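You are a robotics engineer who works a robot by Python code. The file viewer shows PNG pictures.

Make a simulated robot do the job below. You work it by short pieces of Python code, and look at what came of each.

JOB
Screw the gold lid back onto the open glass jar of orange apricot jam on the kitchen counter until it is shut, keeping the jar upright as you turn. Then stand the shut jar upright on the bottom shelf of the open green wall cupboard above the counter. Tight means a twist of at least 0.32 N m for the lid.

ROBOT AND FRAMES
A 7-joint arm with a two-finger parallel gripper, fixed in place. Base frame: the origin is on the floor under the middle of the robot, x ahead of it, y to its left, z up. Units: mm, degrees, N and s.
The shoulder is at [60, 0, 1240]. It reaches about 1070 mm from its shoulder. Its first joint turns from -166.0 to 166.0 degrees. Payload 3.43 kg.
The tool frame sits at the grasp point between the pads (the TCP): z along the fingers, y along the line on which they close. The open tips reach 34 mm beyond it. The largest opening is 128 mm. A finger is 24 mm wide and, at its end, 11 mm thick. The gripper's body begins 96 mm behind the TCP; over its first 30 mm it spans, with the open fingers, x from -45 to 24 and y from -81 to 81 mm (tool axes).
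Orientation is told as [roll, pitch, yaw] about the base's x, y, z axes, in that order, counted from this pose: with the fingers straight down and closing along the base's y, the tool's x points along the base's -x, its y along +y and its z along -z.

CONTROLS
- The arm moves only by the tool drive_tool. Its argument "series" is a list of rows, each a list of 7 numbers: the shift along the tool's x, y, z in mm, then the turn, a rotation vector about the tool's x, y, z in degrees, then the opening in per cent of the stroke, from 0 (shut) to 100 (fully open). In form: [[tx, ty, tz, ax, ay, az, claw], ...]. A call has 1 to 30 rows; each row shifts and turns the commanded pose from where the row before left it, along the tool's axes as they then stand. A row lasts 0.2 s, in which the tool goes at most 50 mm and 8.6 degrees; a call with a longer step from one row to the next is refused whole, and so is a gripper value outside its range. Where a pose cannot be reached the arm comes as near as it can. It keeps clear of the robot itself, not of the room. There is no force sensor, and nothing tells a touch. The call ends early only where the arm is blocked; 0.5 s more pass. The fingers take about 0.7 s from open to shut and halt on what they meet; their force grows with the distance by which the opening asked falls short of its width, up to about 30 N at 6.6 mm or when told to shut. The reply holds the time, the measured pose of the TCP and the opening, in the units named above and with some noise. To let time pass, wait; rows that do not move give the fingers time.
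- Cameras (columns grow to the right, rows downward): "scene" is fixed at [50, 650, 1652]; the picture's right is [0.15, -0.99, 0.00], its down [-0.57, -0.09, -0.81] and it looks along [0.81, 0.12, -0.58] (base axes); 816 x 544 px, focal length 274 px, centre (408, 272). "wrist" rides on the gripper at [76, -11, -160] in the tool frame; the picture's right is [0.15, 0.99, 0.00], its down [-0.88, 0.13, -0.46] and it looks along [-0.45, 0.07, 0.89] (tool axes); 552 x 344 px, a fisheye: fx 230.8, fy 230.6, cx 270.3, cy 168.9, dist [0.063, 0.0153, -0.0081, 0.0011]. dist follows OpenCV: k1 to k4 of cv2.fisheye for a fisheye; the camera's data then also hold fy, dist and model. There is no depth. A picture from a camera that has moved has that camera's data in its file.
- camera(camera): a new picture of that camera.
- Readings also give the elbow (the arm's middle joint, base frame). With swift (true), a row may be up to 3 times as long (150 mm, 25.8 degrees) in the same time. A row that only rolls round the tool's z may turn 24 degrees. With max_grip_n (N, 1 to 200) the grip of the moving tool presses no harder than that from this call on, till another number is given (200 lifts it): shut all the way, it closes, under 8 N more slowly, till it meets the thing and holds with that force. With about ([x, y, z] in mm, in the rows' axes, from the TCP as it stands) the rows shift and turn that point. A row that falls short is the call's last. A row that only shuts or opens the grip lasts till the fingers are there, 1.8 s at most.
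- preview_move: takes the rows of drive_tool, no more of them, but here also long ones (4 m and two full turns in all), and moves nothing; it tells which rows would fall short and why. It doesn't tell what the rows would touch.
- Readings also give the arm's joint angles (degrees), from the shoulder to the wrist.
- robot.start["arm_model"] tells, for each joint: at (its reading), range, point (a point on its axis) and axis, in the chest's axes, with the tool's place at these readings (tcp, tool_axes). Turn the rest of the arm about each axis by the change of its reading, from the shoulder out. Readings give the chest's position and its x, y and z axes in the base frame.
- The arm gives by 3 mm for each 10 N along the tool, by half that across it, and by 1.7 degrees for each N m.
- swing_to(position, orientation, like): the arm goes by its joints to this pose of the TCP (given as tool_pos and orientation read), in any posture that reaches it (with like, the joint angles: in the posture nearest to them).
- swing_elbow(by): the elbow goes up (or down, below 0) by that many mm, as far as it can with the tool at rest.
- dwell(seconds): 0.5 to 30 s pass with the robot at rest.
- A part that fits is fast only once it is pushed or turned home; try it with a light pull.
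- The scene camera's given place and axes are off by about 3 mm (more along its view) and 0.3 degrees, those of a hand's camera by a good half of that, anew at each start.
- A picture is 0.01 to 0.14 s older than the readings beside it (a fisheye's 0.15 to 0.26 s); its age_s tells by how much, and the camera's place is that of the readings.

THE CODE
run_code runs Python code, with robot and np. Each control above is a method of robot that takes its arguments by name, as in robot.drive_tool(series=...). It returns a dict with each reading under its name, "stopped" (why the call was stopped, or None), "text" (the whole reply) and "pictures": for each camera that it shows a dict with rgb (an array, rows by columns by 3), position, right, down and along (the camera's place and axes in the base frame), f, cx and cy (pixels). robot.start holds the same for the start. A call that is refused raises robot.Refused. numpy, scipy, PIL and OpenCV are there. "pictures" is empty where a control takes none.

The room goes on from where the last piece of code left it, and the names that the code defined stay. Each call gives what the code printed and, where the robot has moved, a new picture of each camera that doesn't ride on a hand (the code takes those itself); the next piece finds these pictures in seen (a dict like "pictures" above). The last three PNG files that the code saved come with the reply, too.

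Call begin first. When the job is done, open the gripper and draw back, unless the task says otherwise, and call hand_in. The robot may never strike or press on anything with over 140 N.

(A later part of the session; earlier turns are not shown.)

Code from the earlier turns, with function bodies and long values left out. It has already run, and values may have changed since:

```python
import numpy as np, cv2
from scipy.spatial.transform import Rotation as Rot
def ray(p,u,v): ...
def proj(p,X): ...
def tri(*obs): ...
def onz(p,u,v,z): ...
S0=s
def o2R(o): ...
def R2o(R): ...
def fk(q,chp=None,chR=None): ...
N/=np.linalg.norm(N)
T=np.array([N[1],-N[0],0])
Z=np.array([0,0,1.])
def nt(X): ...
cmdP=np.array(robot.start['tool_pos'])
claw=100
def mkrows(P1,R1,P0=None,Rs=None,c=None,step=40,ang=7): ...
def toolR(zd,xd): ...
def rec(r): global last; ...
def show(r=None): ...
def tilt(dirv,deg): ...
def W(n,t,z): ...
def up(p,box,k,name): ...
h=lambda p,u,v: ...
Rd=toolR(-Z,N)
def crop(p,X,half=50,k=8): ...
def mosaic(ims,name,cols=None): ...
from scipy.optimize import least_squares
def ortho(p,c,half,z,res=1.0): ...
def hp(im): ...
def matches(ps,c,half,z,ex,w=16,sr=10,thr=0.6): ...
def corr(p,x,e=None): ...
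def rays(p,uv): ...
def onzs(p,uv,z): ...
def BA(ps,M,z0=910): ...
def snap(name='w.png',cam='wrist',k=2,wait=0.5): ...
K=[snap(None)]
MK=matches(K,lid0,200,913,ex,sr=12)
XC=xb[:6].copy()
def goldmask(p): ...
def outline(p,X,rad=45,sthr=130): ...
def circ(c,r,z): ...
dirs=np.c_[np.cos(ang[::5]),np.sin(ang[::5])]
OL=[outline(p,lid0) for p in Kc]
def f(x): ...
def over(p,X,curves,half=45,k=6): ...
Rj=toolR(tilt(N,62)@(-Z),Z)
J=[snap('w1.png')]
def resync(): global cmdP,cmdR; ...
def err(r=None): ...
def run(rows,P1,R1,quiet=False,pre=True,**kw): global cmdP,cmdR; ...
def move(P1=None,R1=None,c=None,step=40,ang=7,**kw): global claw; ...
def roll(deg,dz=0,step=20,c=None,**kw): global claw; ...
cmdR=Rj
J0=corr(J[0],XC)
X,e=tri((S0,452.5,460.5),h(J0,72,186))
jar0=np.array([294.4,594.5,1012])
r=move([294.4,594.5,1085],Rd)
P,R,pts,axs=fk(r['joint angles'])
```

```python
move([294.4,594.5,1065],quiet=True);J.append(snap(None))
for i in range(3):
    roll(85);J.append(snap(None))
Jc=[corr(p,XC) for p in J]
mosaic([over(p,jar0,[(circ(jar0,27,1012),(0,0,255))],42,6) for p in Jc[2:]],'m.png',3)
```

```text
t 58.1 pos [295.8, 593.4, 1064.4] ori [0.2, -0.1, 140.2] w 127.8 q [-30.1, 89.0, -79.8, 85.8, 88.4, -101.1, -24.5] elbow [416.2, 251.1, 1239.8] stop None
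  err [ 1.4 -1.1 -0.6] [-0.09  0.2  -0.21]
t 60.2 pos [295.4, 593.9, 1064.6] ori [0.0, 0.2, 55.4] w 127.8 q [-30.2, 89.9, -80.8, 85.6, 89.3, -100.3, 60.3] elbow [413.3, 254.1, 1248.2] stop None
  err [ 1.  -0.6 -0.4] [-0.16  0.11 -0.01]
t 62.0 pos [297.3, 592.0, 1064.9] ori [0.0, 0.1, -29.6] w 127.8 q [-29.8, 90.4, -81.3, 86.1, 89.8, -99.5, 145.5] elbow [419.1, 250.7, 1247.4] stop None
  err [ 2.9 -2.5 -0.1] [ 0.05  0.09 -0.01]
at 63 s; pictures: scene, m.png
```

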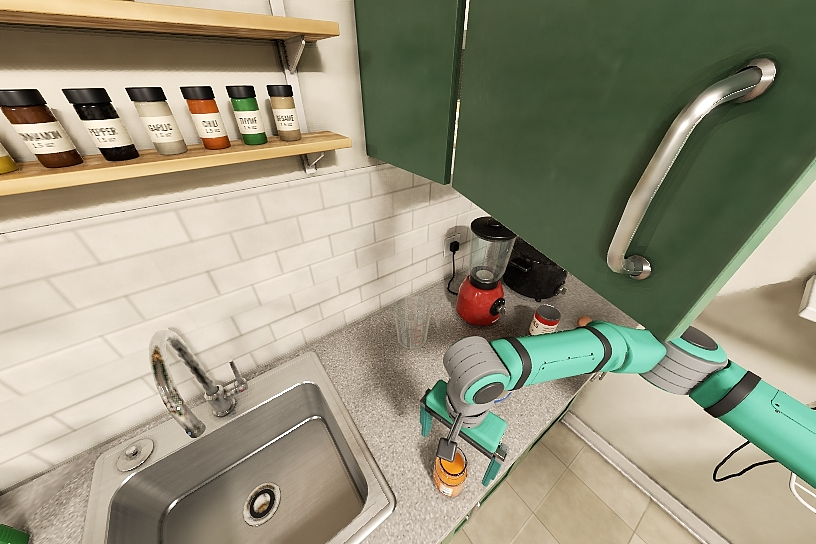

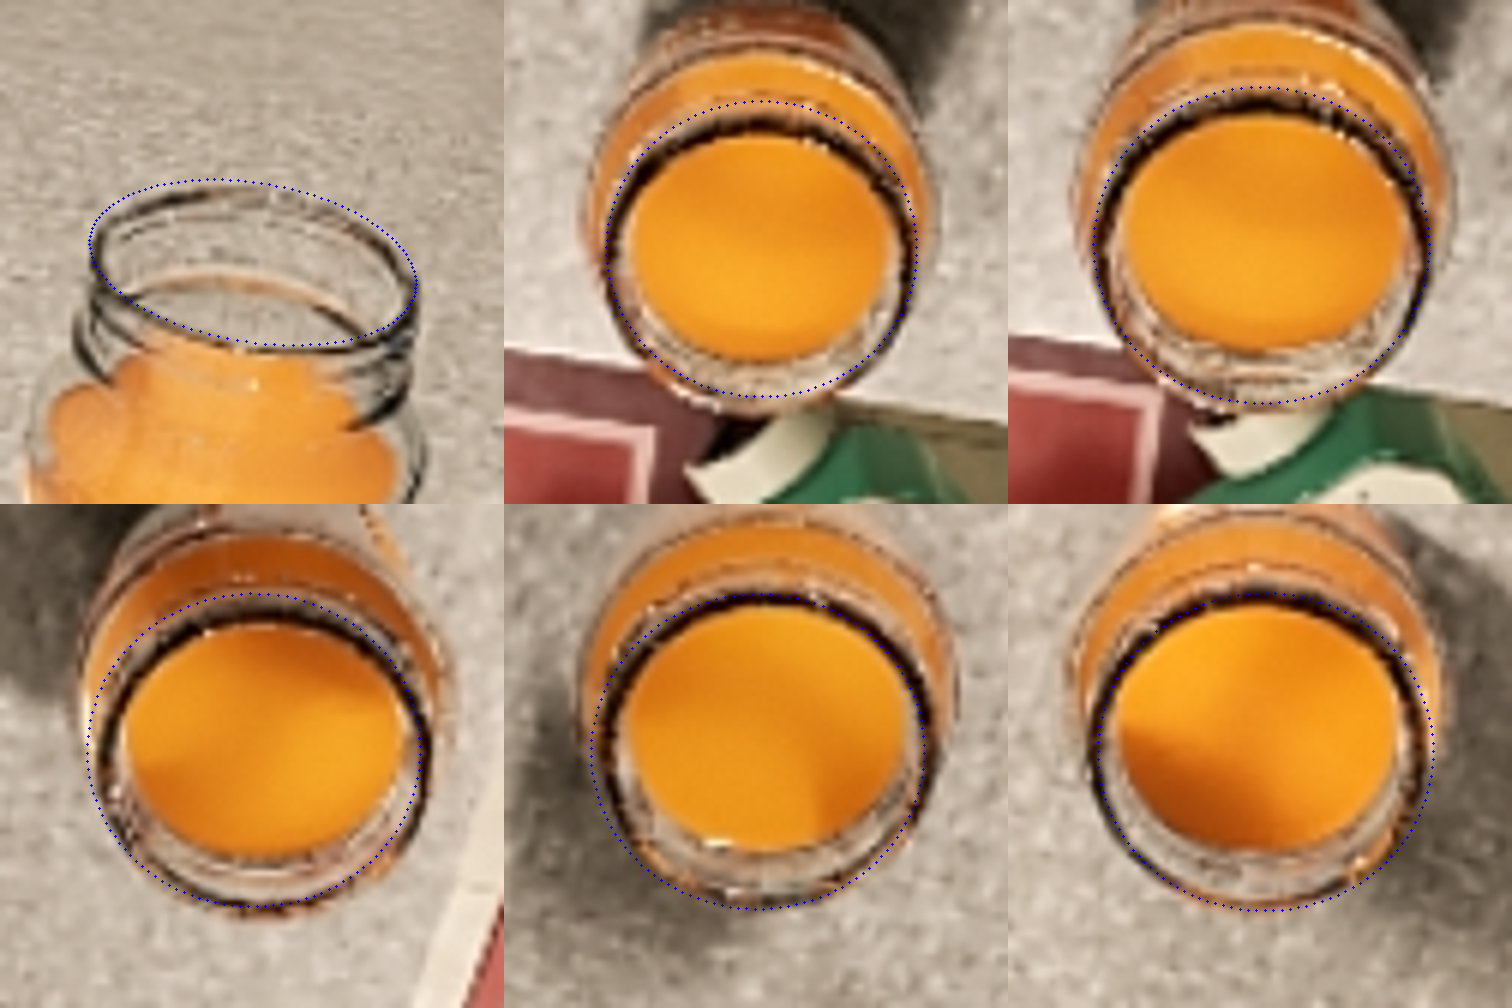

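```python
ext=[(91,418,187,354),(101,414,110,412),(86,422,92,414),(100,432,99,414),(95,431,84,401),(81,418,80,407)]
obs=[]
for p,e in zip(Jc[2:],ext):
    u0,v0=crop(p,jar0,42,6)[1];e=np.array(e,float);obs.append((e+0.5)/6-0.5+[u0,u0,v0,v0])
MJ=matches(J[1:],jar0+N*60,200,911,[np.array([294,594,75]),np.array([527,500,125]),np.array([90,850,215])],sr=10)
MJ=[m for m in MJ if onzs(J[1:][m[0]],m[2][None],911)[0]@T>-290]
allp=K+J[1:];allM=MK+[(m[0]+len(K),m[1]+len(K),*m[2:]) for m in MJ]
print(len(MJ));xa=BA(allp,allM,911)
XC=xa[:6].copy();ZC=xa[6]
Jr=[corr(p,XC,xa[7+6*(i+len(K)):13+6*(i+len(K))]) for i,p in enumerate(J[1:])][1:]
for ps in (Jc[2:],Jr):
    def f(x):
        res=[]
        for p,o in zip(ps,obs):
            uv=proj(p,circ(x[:2],x[2],x[3]));res.append(np.array([uv[:,0].min(),uv[:,0].max(),uv[:,1].min(),uv[:,1].max()])-o)
        return np.concatenate(res)
    sj=least_squares(f,[294,594,27,1012]);print(sj.x.round(2),sj.fun.std())
xj=sj.x
mosaic([over(p,jar0-[0,0,40],[(circ(xj[:2],xj[2],xj[3]),(0,0,255)),(circ(xj[:2],35,ZC),(255,0,0)),(circ(xj[:2],35,ZC+70),(0,160,0))],70,6) for p in (Jr[0],Jr[3])],'m.png',2)
```

```text
690
cam [-0.33  1.37  1.74 -0.19 -0.07  0.02] z 910.81 sd [0.14 0.22 0.99 0.03 0.03 0.06 0.43] rms 0.5
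[[-0.39 -0.19  0.06 -0.1  -0.06 -0.1 ]
 [ 0.18  0.61  0.68 -0.    0.14  0.17]
 [ 0.9  -0.14 -0.33 -0.01 -0.06 -0.04]
 [-0.31  0.46  0.71  0.08  0.01 -0.06]
 [ 0.09  1.11  0.   -0.07 -0.03  0.07]
 [-0.38  0.01 -0.65  0.08  0.09 -0.01]
 [-0.2  -0.62  0.16 -0.14  0.07  0.06]
 [ 0.42 -1.6   0.04  0.08 -0.04 -0.09]
 [-0.06 -0.01 -0.52  0.07  0.03 -0.04]
 [ 0.09 -0.41 -0.72  0.07 -0.02  0.02]
 [ 0.01  0.87  0.52 -0.08 -0.05  0.01]
 [ 0.36  0.54 -0.1  -0.02  0.01 -0.  ]
 [-0.23  0.06  0.3  -0.05  0.09 -0.1 ]
 [ 0.19 -0.37 -0.02 -0.1  -0.08 -0.01]
 [ 0.06 -0.5   0.01 -0.09  0.03  0.06]
 [-0.54  0.03 -0.13 -0.01 -0.03  0.04]]
[ 292.98  593.41   27.22 1012.31] 0.4558551678711695
[ 292.89  593.39   27.31 1012.14] 0.5055462997190473
at 63 s; pictures: m.png
```

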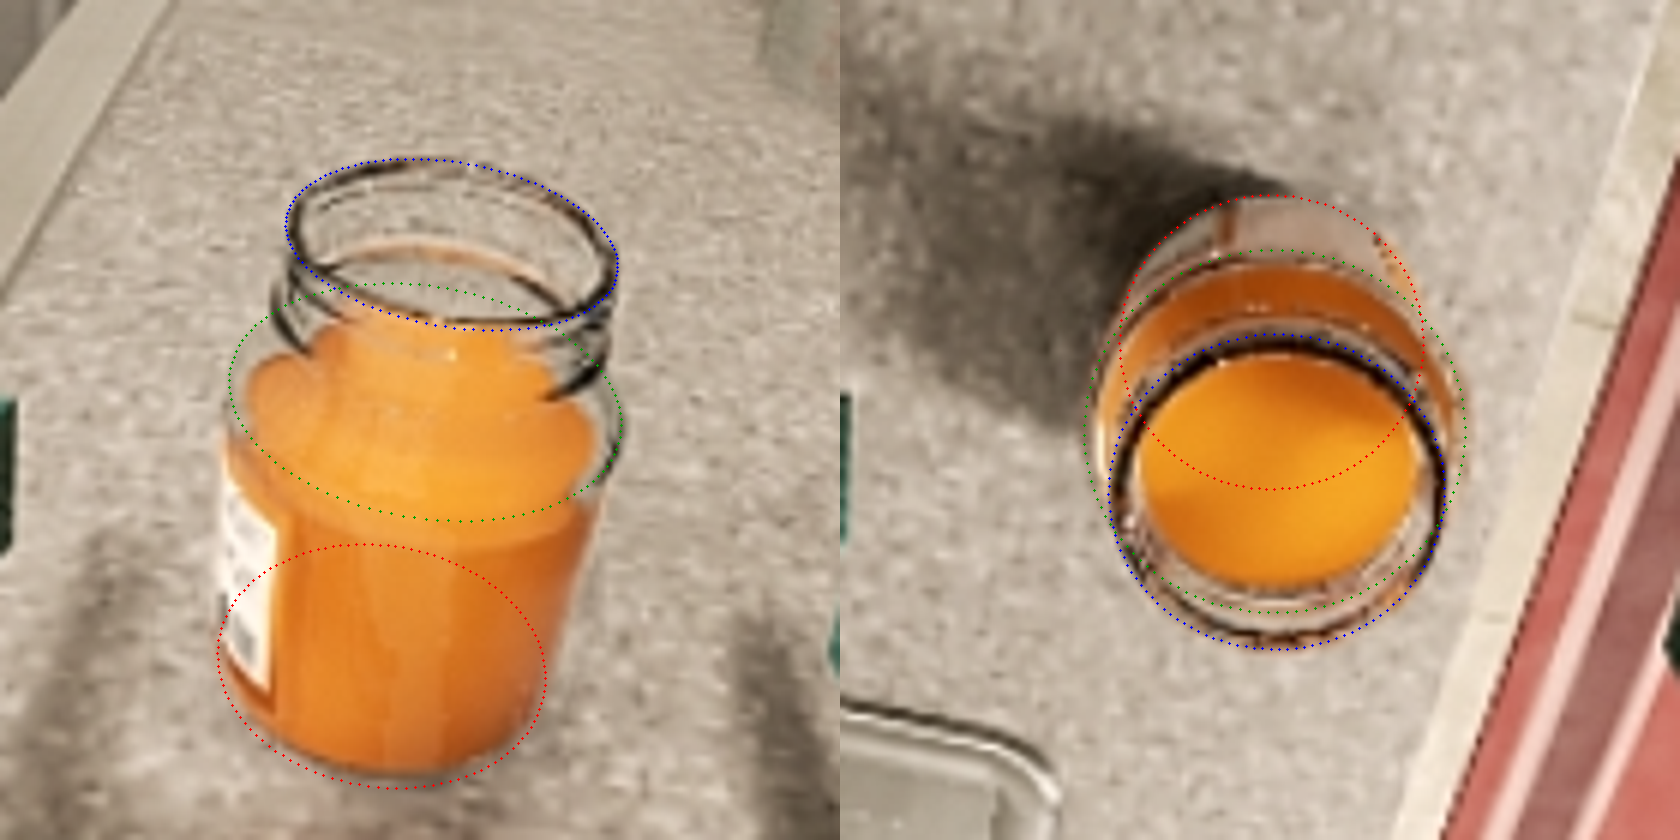

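```python
JAR=np.array([292.9,593.4,1012.2])
Kr=[corr(p,XC,xa[7+6*i:13+6*i]) for i,p in enumerate(K)]
def f(x):
    res=[]
    for p,o in zip(Kr,OL):
        uv=proj(p,np.r_[circ(x[:2],x[2],x[3]),circ(x[:2],x[2],x[4])])
        res.append((uv@dirs.T).max(0)-(o@dirs.T).max(0))
    return np.concatenate(res)
sl=least_squares(f,[605,354,29,ZC,ZC+12],loss='soft_l1',f_scale=0.4);print(sl.x.round(2),np.std(sl.fun))
move([294.4,594.5,1095],quiet=True)
roll(-255)
move([609.3,352.6,1095],quiet=True)
move([609.3,352.6,1000],c=47)
A=snap('w1.png',wait=1.0);show()
def tool2w(rd,X): return np.array(rd['tool_pos'])+np.atleast_2d(X)@o2R(rd['orientation']).T
def fingerlines(w):
    L=[]
    for sy in(-1,1):
        L.append(np.c_[np.linspace(-12,12,10),np.full(10,sy*w/2),np.full(10,34)])
        for sx in(-12,12): L.append(np.c_[np.full(15,sx),np.full(15,sy*w/2),np.linspace(-20,34,15)])
    return np.concatenate(L)
Ac=corr(A,XC)
over(Ac,tool2w(A['rd'],[0,0,20]),[(tool2w(A['rd'],fingerlines(A['rd']['gripper_width'])),(255,0,0))],65,8).save('z.png')
```

```text
[609.69 352.99  30.35 909.   921.33] 0.788648791375753
t 66.7 pos [297.0, 592.7, 1095.5] ori [0.1, -0.1, -134.2] w 127.8 q [-30.3, 92.9, -80.4, 84.8, 92.1, -101.0, -110.2] elbow [414.4, 253.8, 1267.7] stop None
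  err [ 2.6 -1.8  0.5] [-0.14 -0.    0.39]
t 70.8 pos [613.1, 351.3, 999.8] ori [-0.2, -0.2, -134.4] w 60.3 q [5.6, 87.2, -85.7, 85.6, 86.6, -94.9, -145.8] elbow [495.6, -2.6, 1222.0] stop None
  err [ 3.8 -1.3 -0.2] [-0.    0.28  0.19]
t 71.8 pos [613.0, 351.4, 1000.3] ori [-0.2, -0.2, -134.4] w 60.3 q [5.6, 87.3, -85.6, 85.6, 86.6, -94.9, -145.7] elbow [494.5, -3.4, 1222.9] stop None
at 72 s; pictures: scene, w1.png, z.png
```

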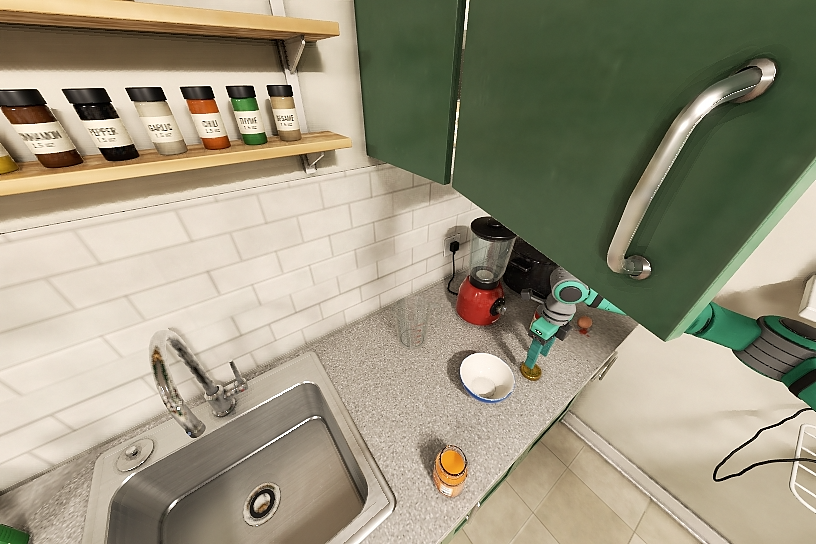

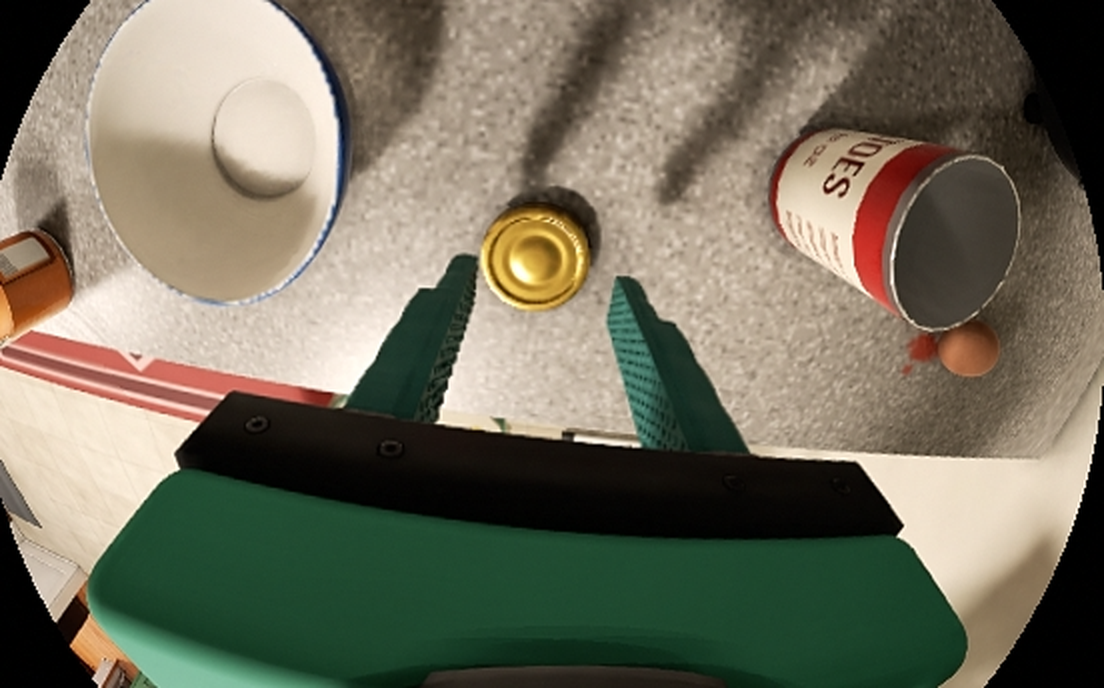

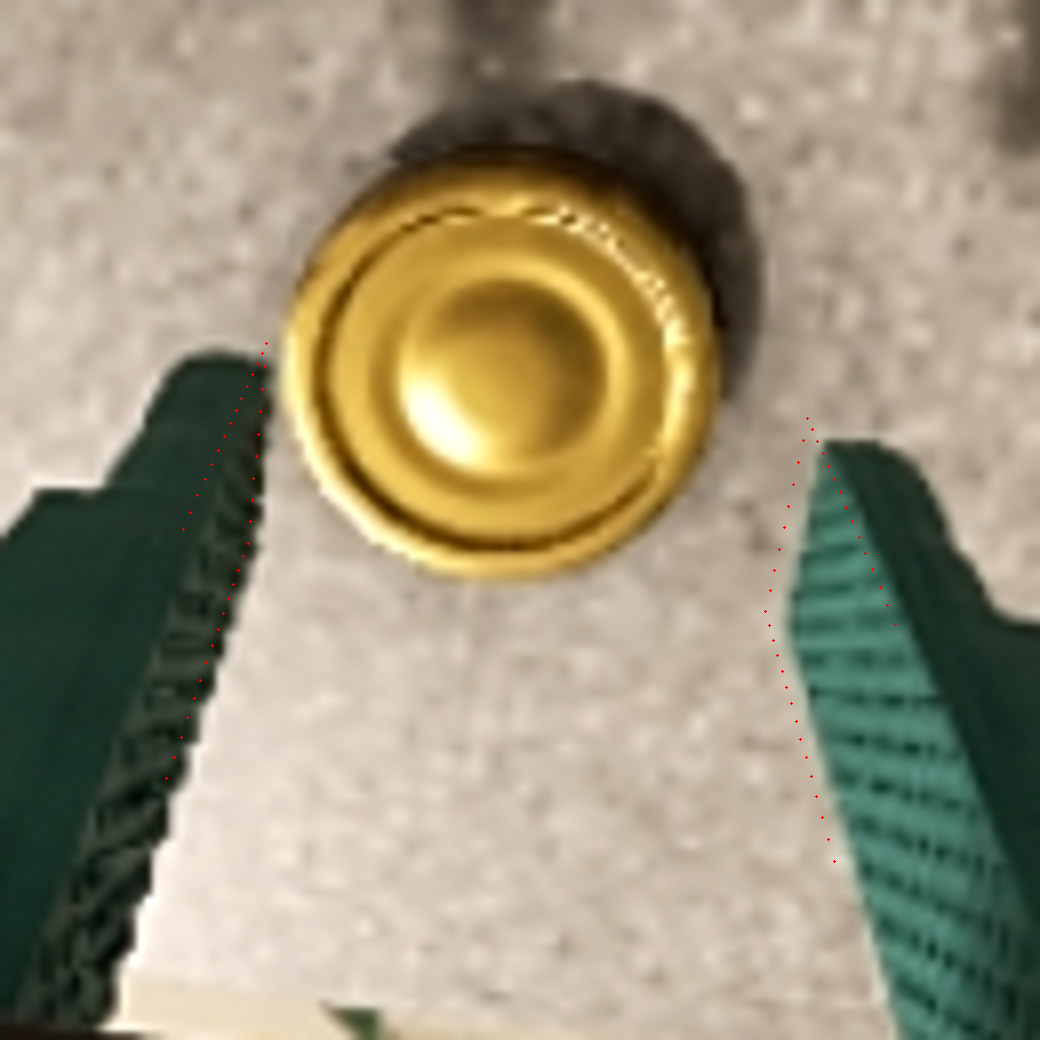

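```python
def meas(n=3):
    Ps=[];Rs=[]
    for i in range(n):
        r=robot.dwell(seconds=0.5);rec(r);Ps.append(r['tool_pos']);Rs.append(o2R(r['orientation']))
    return np.mean(Ps,0),Rot.from_matrix(np.array(Rs)).mean().as_matrix()
def servo(P,R=None,it=4,tol=0.5,axes=(1,1,1),n=2,**kw):
    P=np.array(P,float);axes=np.array(axes)
    for i in range(it+1):
        Pm,Rm=meas(n);e=(P-Pm)*axes
        er=np.zeros(3) if R is None else Rot.from_matrix(R@Rm.T).as_rotvec()
        print('   servo',Pm.round(1),e.round(1),np.degrees(er).round(2))
        if (np.abs(e).max()<tol and np.degrees(np.abs(er).max())<0.2) or i==it: break
        move(cmdP+0.8*e,Rot.from_rotvec(er*0.7).as_matrix()@cmdR,quiet=True,**kw)
    return Pm,Rm
LID=np.array([609.4,352.7,ZC])
move([607,353.6,965],c=63,step=15)
servo([LID[0],LID[1],965],Rd)
A=snap('w1.png');Ac=corr(A,XC)
over(Ac,LID,[(circ(LID,30,ZC+12),(0,0,255)),(circ(LID,30,ZC),(255,0,0))],65,8).save('z.png')
```

```text
t 72.7 pos [610.8, 354.0, 965.7] ori [-0.2, -0.2, -134.4] w 80.1 q [5.6, 85.2, -87.9, 85.5, 84.7, -92.4, -145.7] elbow [494.2, -1.1, 1204.8] stop None
  err [3.8 0.4 0.7] [-0.    0.28  0.19]
   servo [610.7 354.1 966. ] [-1.3 -1.4 -1. ] [-0.14 -0.28 -0.09]
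   servo [610.2 351.2 964. ] [-0.8  1.5  1. ] [0.21 0.21 0.01]
   servo [609.3 353.2 964.2] [ 0.1 -0.6  0.8] [ 0.28 -0.28  0.01]
   servo [609.7 352.8 964.1] [-0.3 -0.1  0.9] [-0.35  0.07 -0.1 ]
   servo [608.1 352.4 966.3] [ 1.3  0.3 -1.3] [ 0.07  0.07 -0.09]
at 81 s; pictures: scene, w1.png, z.png
```

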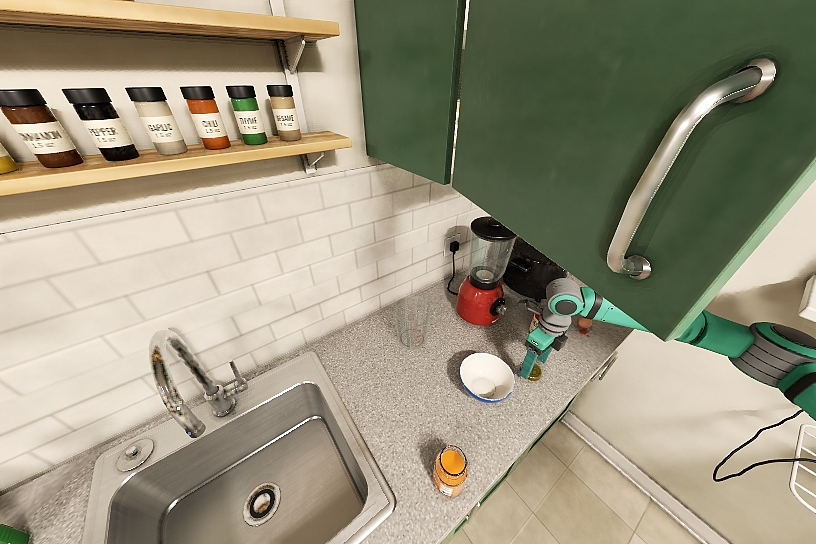

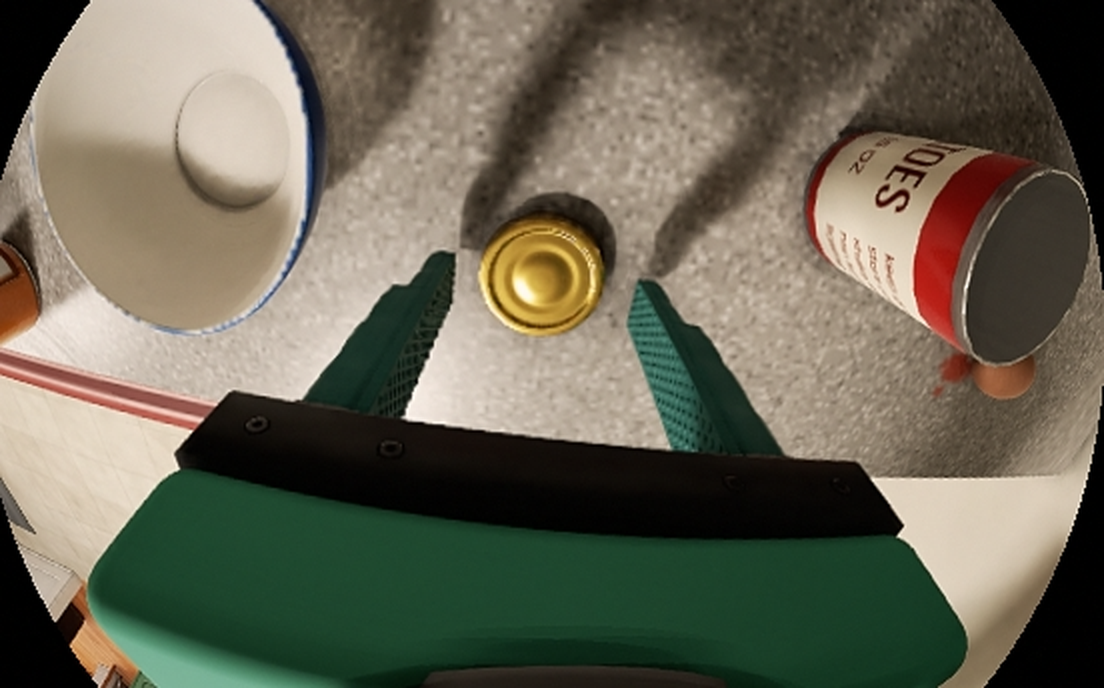

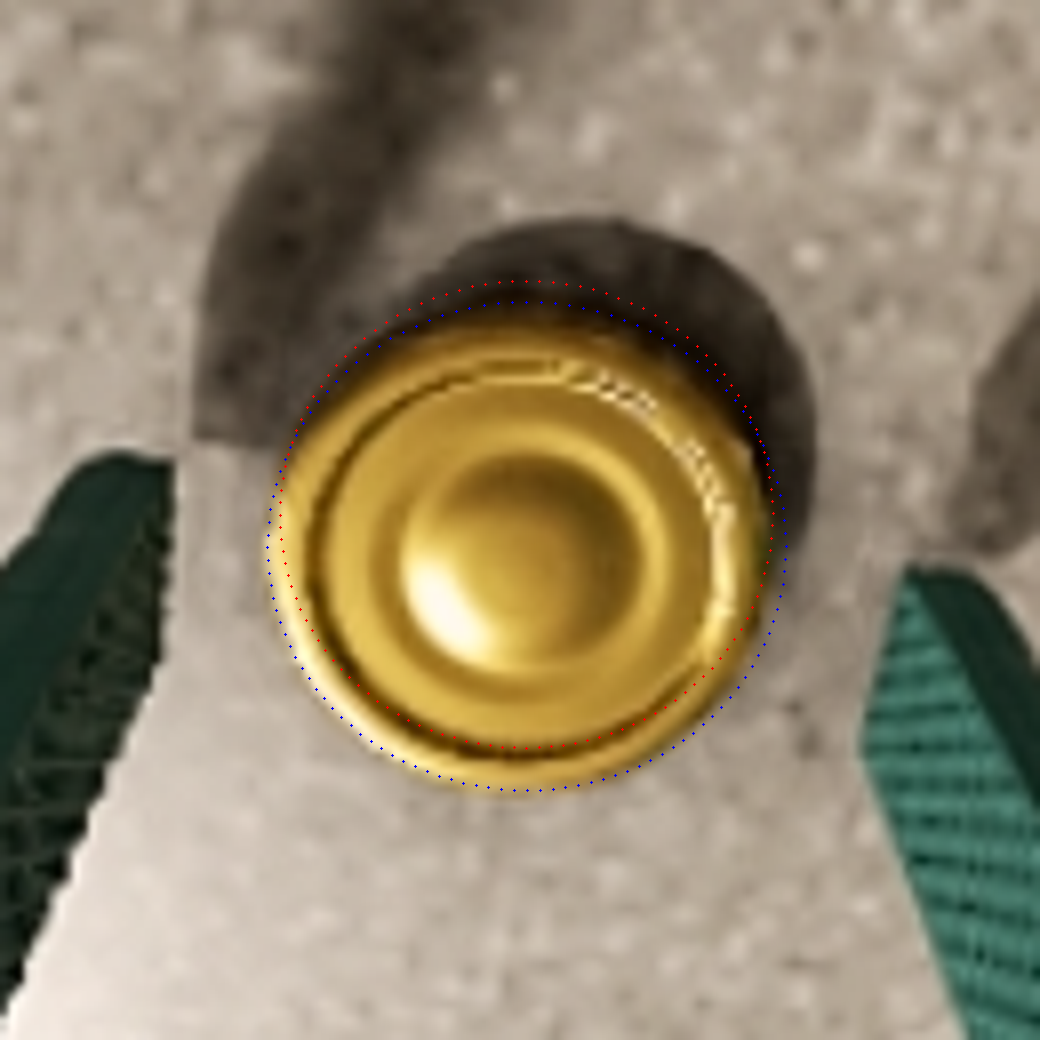

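```python
LID=np.array([609.1,352.4,ZC])
move(cmdP+[0.6,0,-18],step=6,c=56)
Pm,Rm=servo([LID[0],LID[1],946.6],Rd,it=3,tol=0.6)
A=snap('w1.png');Ac=corr(A,XC)
over(Ac,LID,[(circ(LID,30,ZC+12),(0,0,255)),(circ(LID,30,ZC),(255,0,0))],65,8).save('z.png')
```

```text
t 82.4 pos [608.1, 351.4, 946.6] ori [0.0, 0.0, -134.5] w 71.3 q [5.9, 83.7, -88.7, 86.2, 83.0, -91.6, -145.4] elbow [493.7, -4.2, 1189.6] stop None
  err [ 2.3 -1.8 -1.8] [-0.    0.2   0.22]
   servo [608.2 351.3 946.9] [ 0.9  1.1 -0.3] [ 0.07  0.07 -0.09]
   servo [609.9 353.7 947. ] [-0.8 -1.3 -0.4] [ 0.07  0.07 -0.09]
   servo [608.7 351.  946.6] [0.4 1.4 0. ] [ 0.07  0.07 -0.09]
   servo [607.6 353.1 948. ] [ 1.5 -0.7 -1.4] [ 0.07  0.07 -0.09]
at 88 s; pictures: scene, w1.png, z.png
```

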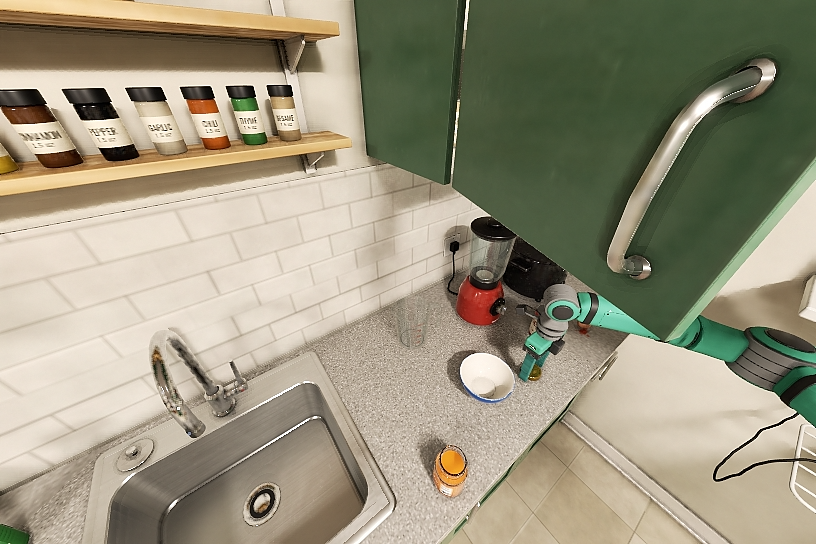

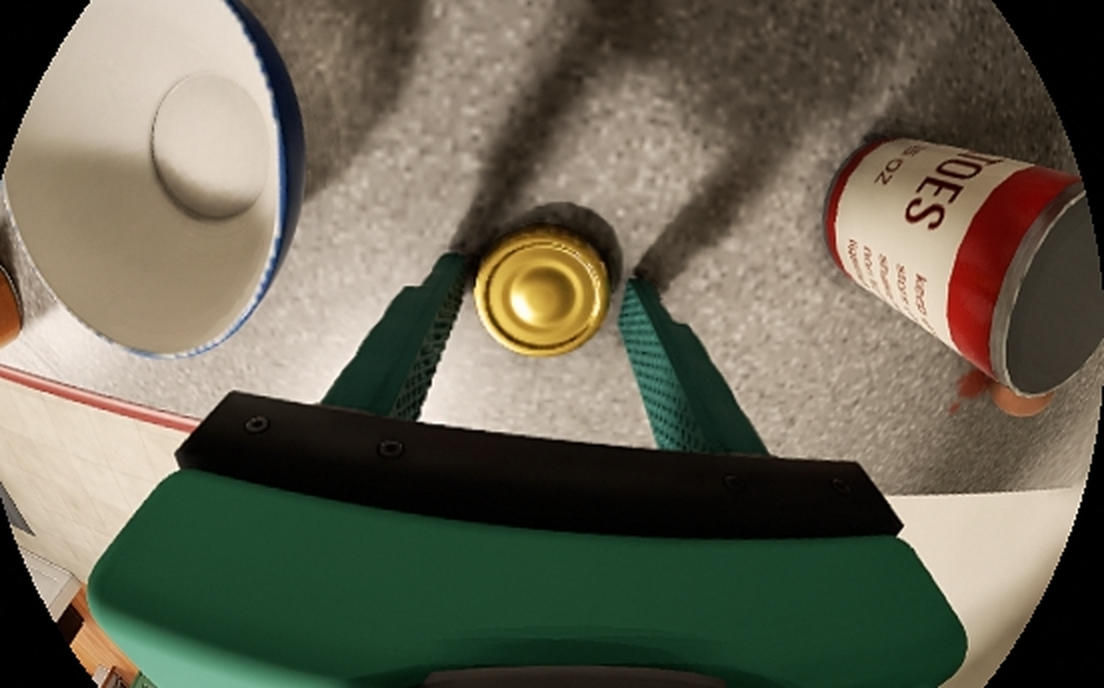

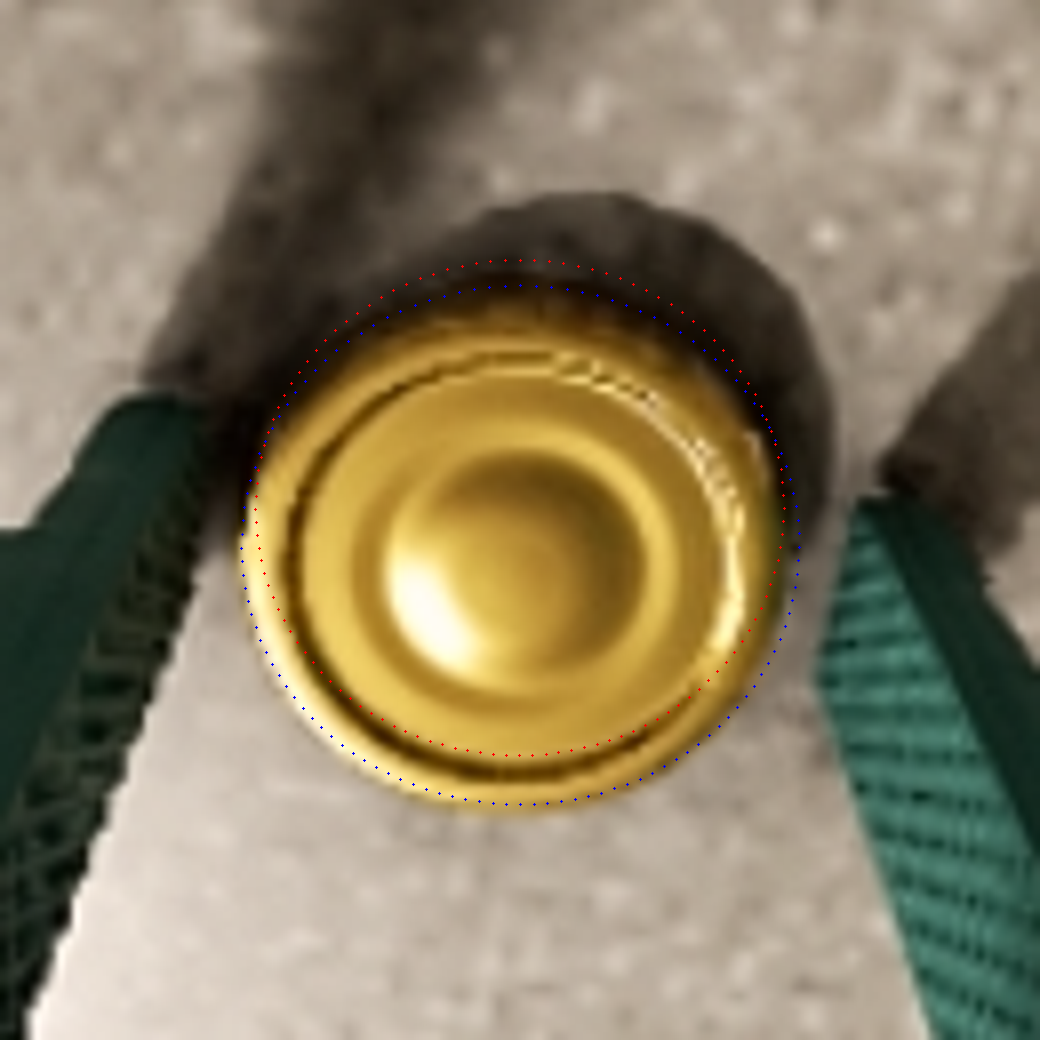

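```python
def grip(c,n=3,**kw):
    global claw
    claw=c;r=robot.drive_tool(series=[[0,0,0,0,0,0,c]]*n,**kw);rec(r);show(r);print('  err',*err(r));return r
move(cmdP+[0,0,-1.5])
grip(49,2)
grip(0,5,max_grip_n=200)
G0=snap(None);show()
graspZ=last['tool_pos'][2];graspCmd=cmdP.copy()
move(cmdP+[0,0,25],step=8)
A=snap('w1.png');Ac=corr(A,XC)
mosaic([crop(corr(p,XC),tool2w(p['rd'],[0,0,25]),55,7)[0] for p in (G0,A)],'z.png')
```

```text
t 89.0 pos [609.0, 353.9, 945.0] ori [0.0, 0.0, -134.5] w 71.3 q [5.6, 83.6, -88.7, 85.9, 82.8, -91.5, -145.4] elbow [494.6, 2.0, 1191.8] stop None
  err [ 2.8 -0.3 -1.4] [-0.15  0.05  0.42]
t 89.8 pos [608.6, 353.5, 944.9] ori [0.0, 0.1, -135.0] w 62.3 q [5.7, 83.5, -88.6, 86.0, 82.8, -91.5, -144.9] elbow [492.2, -6.9, 1191.0] stop None
  err [ 2.4 -0.7 -1.5] [-0.08 -0.02 -0.08]
t 91.2 pos [608.7, 352.2, 944.7] ori [-0.3, 0.2, -135.1] w 60.1 q [5.9, 83.4, -88.5, 86.1, 82.9, -91.5, -145.0] elbow [494.8, -4.1, 1191.8] stop None
  err [ 2.5 -2.  -1.7] [ 0.21  0.12 -0.18]
t 91.7 pos [608.7, 352.2, 944.7] ori [-0.2, 0.2, -135.1] w 60.1 q [5.9, 83.4, -88.5, 86.1, 82.9, -91.5, -145.0] elbow [494.8, -4.1, 1191.8] stop None
t 92.8 pos [609.7, 352.1, 969.5] ori [-0.2, 0.2, -135.0] w 60.1 q [5.8, 85.4, -87.6, 86.2, 84.8, -92.5, -144.9] elbow [495.9, -2.9, 1205.1] stop None
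  err [ 3.5 -2.1 -1.9] [ 0.13  0.05 -0.08]
at 93 s; pictures: scene, w1.png, z.png
```

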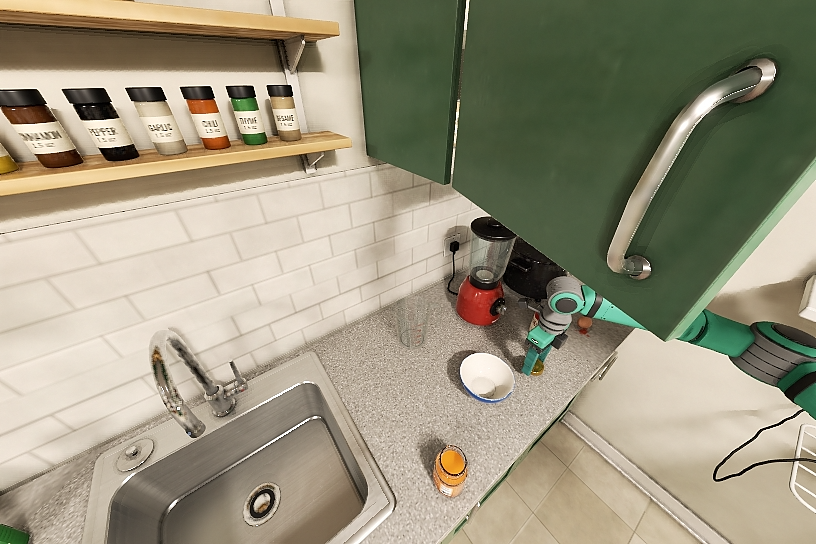

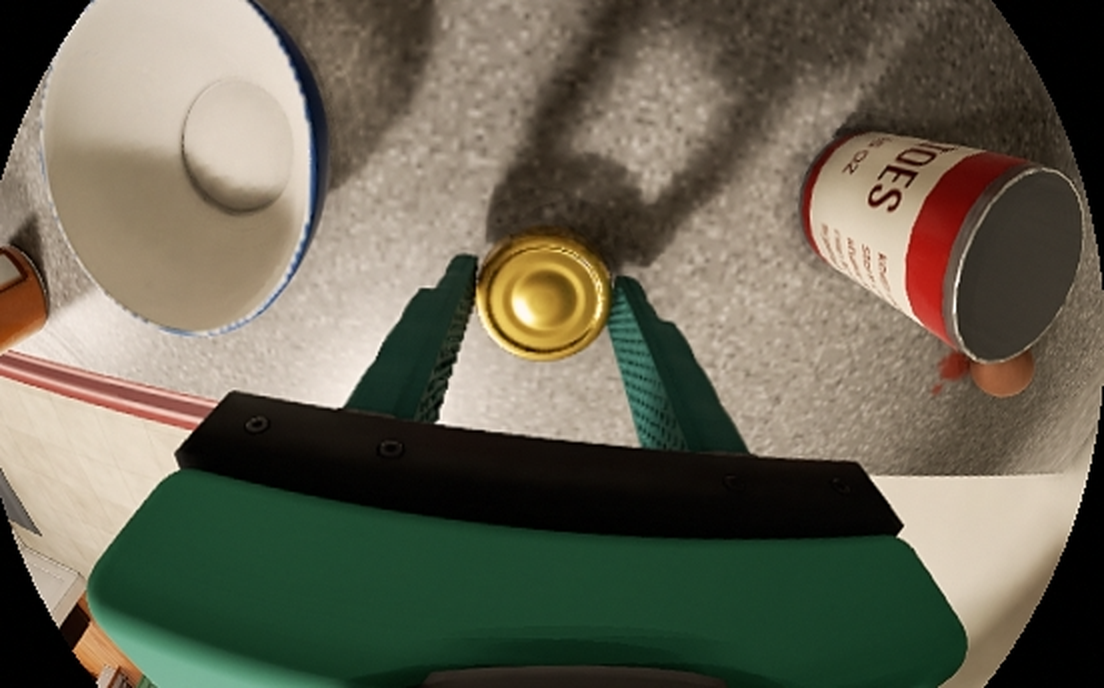

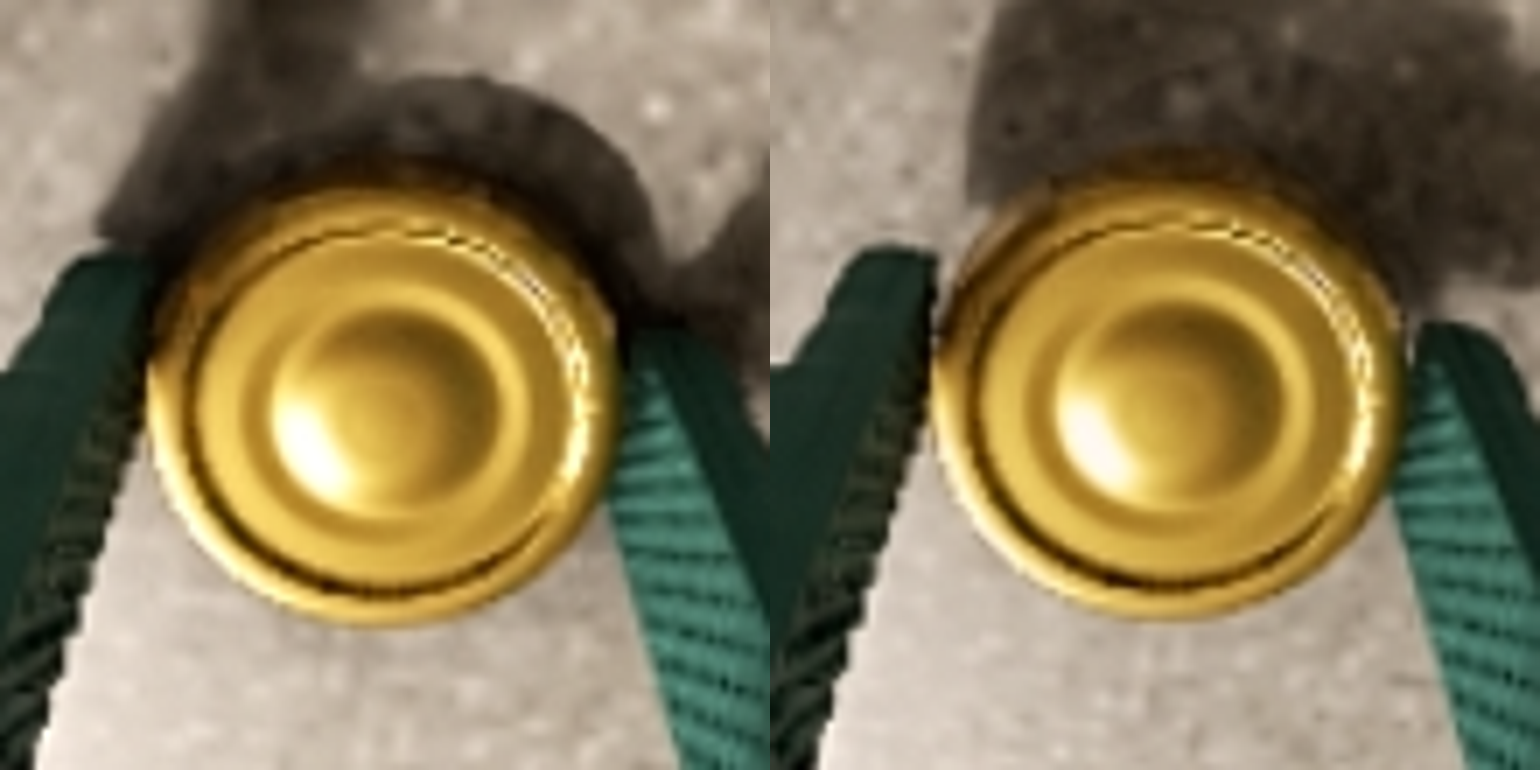

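```python
def camtool(p):
    # camera in the tool frame
    Rt=o2R(p['rd']['orientation']);Pt=np.array(p['rd']['tool_pos']);q=corr(p,XC)
    q=dict(q);q.update(position=Rt.T@(q['position']-Pt),right=Rt.T@q['right'],down=Rt.T@q['down'],along=Rt.T@q['along']);return q
At=camtool(A);print(At['position'].round(2),At['along'].round(4))
move([609,352.5,1085],quiet=True)
Rs=Rd@Rot.from_rotvec([0,0,np.radians(-45)]).as_matrix()
move([450,473,1085],Rd@Rot.from_rotvec([0,0,np.radians(-20)]).as_matrix())
A2=snap(None)
o=outline(camtool(A2),[0,0,28],45)
At=camtool(A2)
def f(x):
    uv=proj(At,np.r_[circ(x[:2],30.1,x[2]),circ(x[:2],30.1,x[2]+11.5)]);return (uv@dirs.T).max(0)-(o@dirs.T).max(0)
s_=least_squares(f,[0,0,23],loss='soft_l1',f_scale=0.3);print(s_.x,s_.fun.std())
s2=least_squares(lambda x:f([x[0],x[1],23.2]),[0,0],loss='soft_l1',f_scale=0.3);print(s2.x,s2.fun.std())
over(At,[0,0,25],[(circ(s2.x,30.1,23.2),(0,0,255)),(circ(s2.x,30.1,34.7),(255,0,0))],55,8).save('z.png')
move([JAR[0]-1.5,JAR[1]+1.2,1075],Rs)
B=snap('w1.png')
```

```text
[  73.46  -10.19 -159.29] [-0.455   0.0671  0.888 ]
t 96.6 pos [452.9, 472.8, 1084.7] ori [-0.2, -0.3, -114.7] w 60.1 q [-9.6, 93.1, -81.4, 91.4, 93.5, -99.5, -143.8] elbow [481.3, 109.0, 1272.9] stop None
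  err [ 2.9 -0.2 -0.3] [-0.19  0.31 -0.11]
[-2.61771464 -1.13487439 26.8405631 ] 0.8563367861715317
[-1.33268206 -1.46453961] 0.8866729948995157
t 98.8 pos [293.7, 595.2, 1074.0] ori [-0.1, 0.2, -89.5] w 60.1 q [-29.9, 93.1, -83.3, 85.8, 92.6, -97.5, -154.5] elbow [416.3, 247.9, 1270.8] stop None
  err [ 2.3  0.6 -1. ] [0.2  0.1  0.09]
at 99 s; pictures: scene, z.png, w1.png
```

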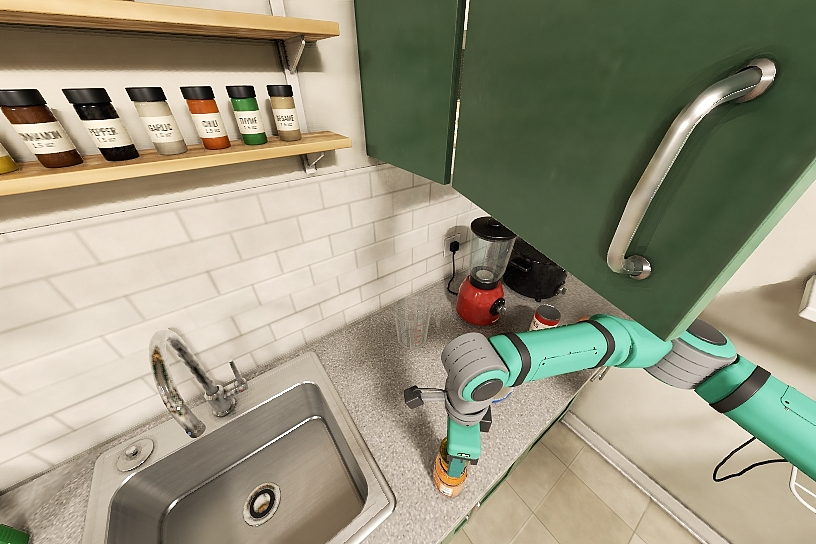

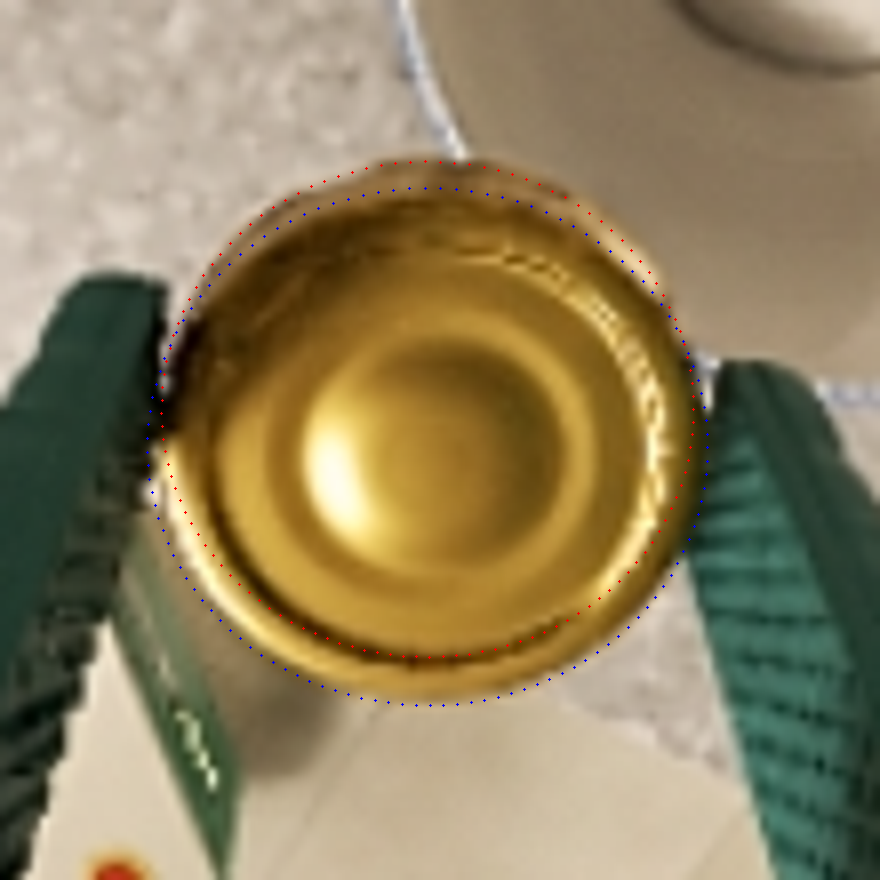

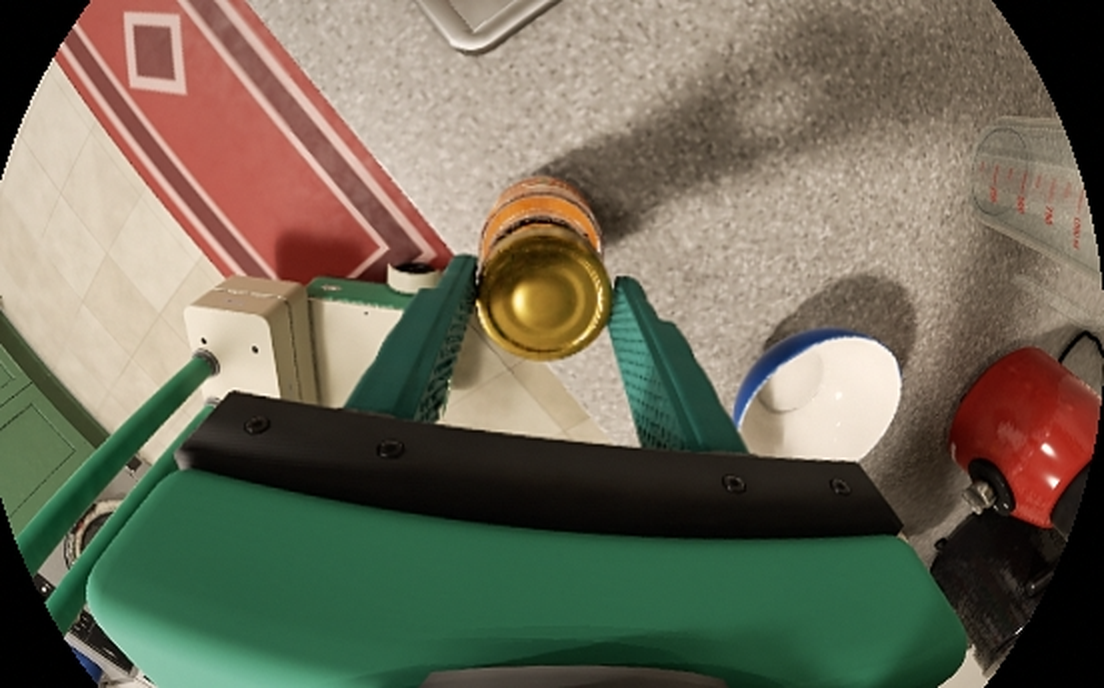

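```python
cts=[camtool(p) for p in K+J+[A,A2,B,G0]]
CT=dict(cts[0]);CT['position']=np.median([c['position'] for c in cts],0)
Rct=Rot.from_matrix(np.array([np.c_[c['right'],c['down'],c['along']] for c in cts])).mean().as_matrix()
CT.update(right=Rct[:,0],down=Rct[:,1],along=Rct[:,2]);print(CT['position'],np.std([c['position'] for c in cts],0))
def cam2tool(q):
    Rc=np.c_[q['right'],q['down'],q['along']];Rt=Rc@Rct.T
    return q['position']-Rt@CT['position'],Rt
JrAll=[corr(p,XC,xa[7+6*(i+len(K)):13+6*(i+len(K))]) for i,p in enumerate(J[1:])]
CEN=jar0+N*50+T*20
REF=[]
for p in JrAll:
    o=ortho(p,CEN,170,ZC);REF.append((hp(o[0]),o[1]))
def localize(p,verbose=True):
    q=corr(p,XC);half=170;w=14;sr=7
    o=ortho(q,CEN,half,ZC);H=hp(o[0]);pts=[];uvs=[]
    for y in range(w+sr,2*half-w-sr,14):
      for x in range(w+sr,2*half-w-sr,14):
        X=np.array([CEN[0]-half+x,CEN[1]-half+y,ZC])
        if X@N<585 or np.hypot(*(X[:2]-JAR[:2]))<62 or (X@T<-300 and X@N>640) or np.hypot(*(X[:2]-[527,500]))<120: continue
        if not o[1][y-w:y+w+1,x-w:x+w+1].all(): continue
        ds=[]
        for Hr,okr in REF:
            if not okr[y-w:y+w+1,x-w:x+w+1].all(): continue
            cc=cv2.matchTemplate(Hr[y-w-sr:y+w+sr+1,x-w-sr:x+w+sr+1],H[y-w:y+w+1,x-w:x+w+1],cv2.TM_CCOEFF_NORMED)
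            _,mx,_,(a,b)=cv2.minMaxLoc(cc)
            if mx<0.55 or a in(0,2*sr) or b in(0,2*sr): continue
            da=(cc[b,a-1]-cc[b,a+1])/(2*(cc[b,a-1]-2*mx+cc[b,a+1]));db=(cc[b-1,a]-cc[b+1,a])/(2*(cc[b-1,a]-2*mx+cc[b+1,a]))
            ds.append([a+da-sr,b+db-sr,0])
        if len(ds)>=2: pts.append(X+np.median(ds,0));uvs.append(proj(q,X)[0])
    pts=np.array(pts);uvs=np.array(uvs)
    f=lambda e:np.r_[((proj(corr(p,XC,e),pts)-uvs)/0.12).ravel(),e[:3]/0.7,e[3:]/0.13]
    s=least_squares(f,np.zeros(6),loss='soft_l1',f_scale=1.5)
    q=corr(p,XC,s.x);Pt,Rt=cam2tool(q)
    if verbose: print('  loc n',len(pts),'rms',s.fun.std().round(2),'tcp',Pt.round(2),R2o(Rt).round(2),'read',p['rd']['tool_pos'],p['rd']['orientation'],'cmd',cmdP.round(1))
    return q,Pt,Rt
q,Pt,Rt=localize(B)
ims=[]
for p in (A,A2,B):
    c=dict(CT);c['rgb']=p['rgb']
    ims.append(over(c,[0,0,25],[(circ([0,0],30.1,24),(0,0,255)),(circ([0,0],30.1,34.7),(255,0,0)),(circ([0,0],24.3,23),(0,255,0))],40,7))
mosaic(ims,'z.png')
over(q,JAR,[(circ(JAR,27.3,JAR[2]),(0,0,255)),(circ(JAR,35.5,ZC+68),(0,160,0)),(circ(JAR,35,ZC+2),(255,0,0))],60,8).save('m.png')
```

```text
[  74.22554027  -11.66718239 -159.16657044] [0.73186001 0.83878603 0.55935369]
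  loc n 182 rms 0.52 tcp [ 293.94  594.86 1074.52] [ -0.18  -0.18 -89.48] read [294.0, 595.7, 1074.2] [-0.1, -0.1, -89.5] cmd [ 291.4  594.6 1075. ]
at 99 s; pictures: z.png, m.png
```

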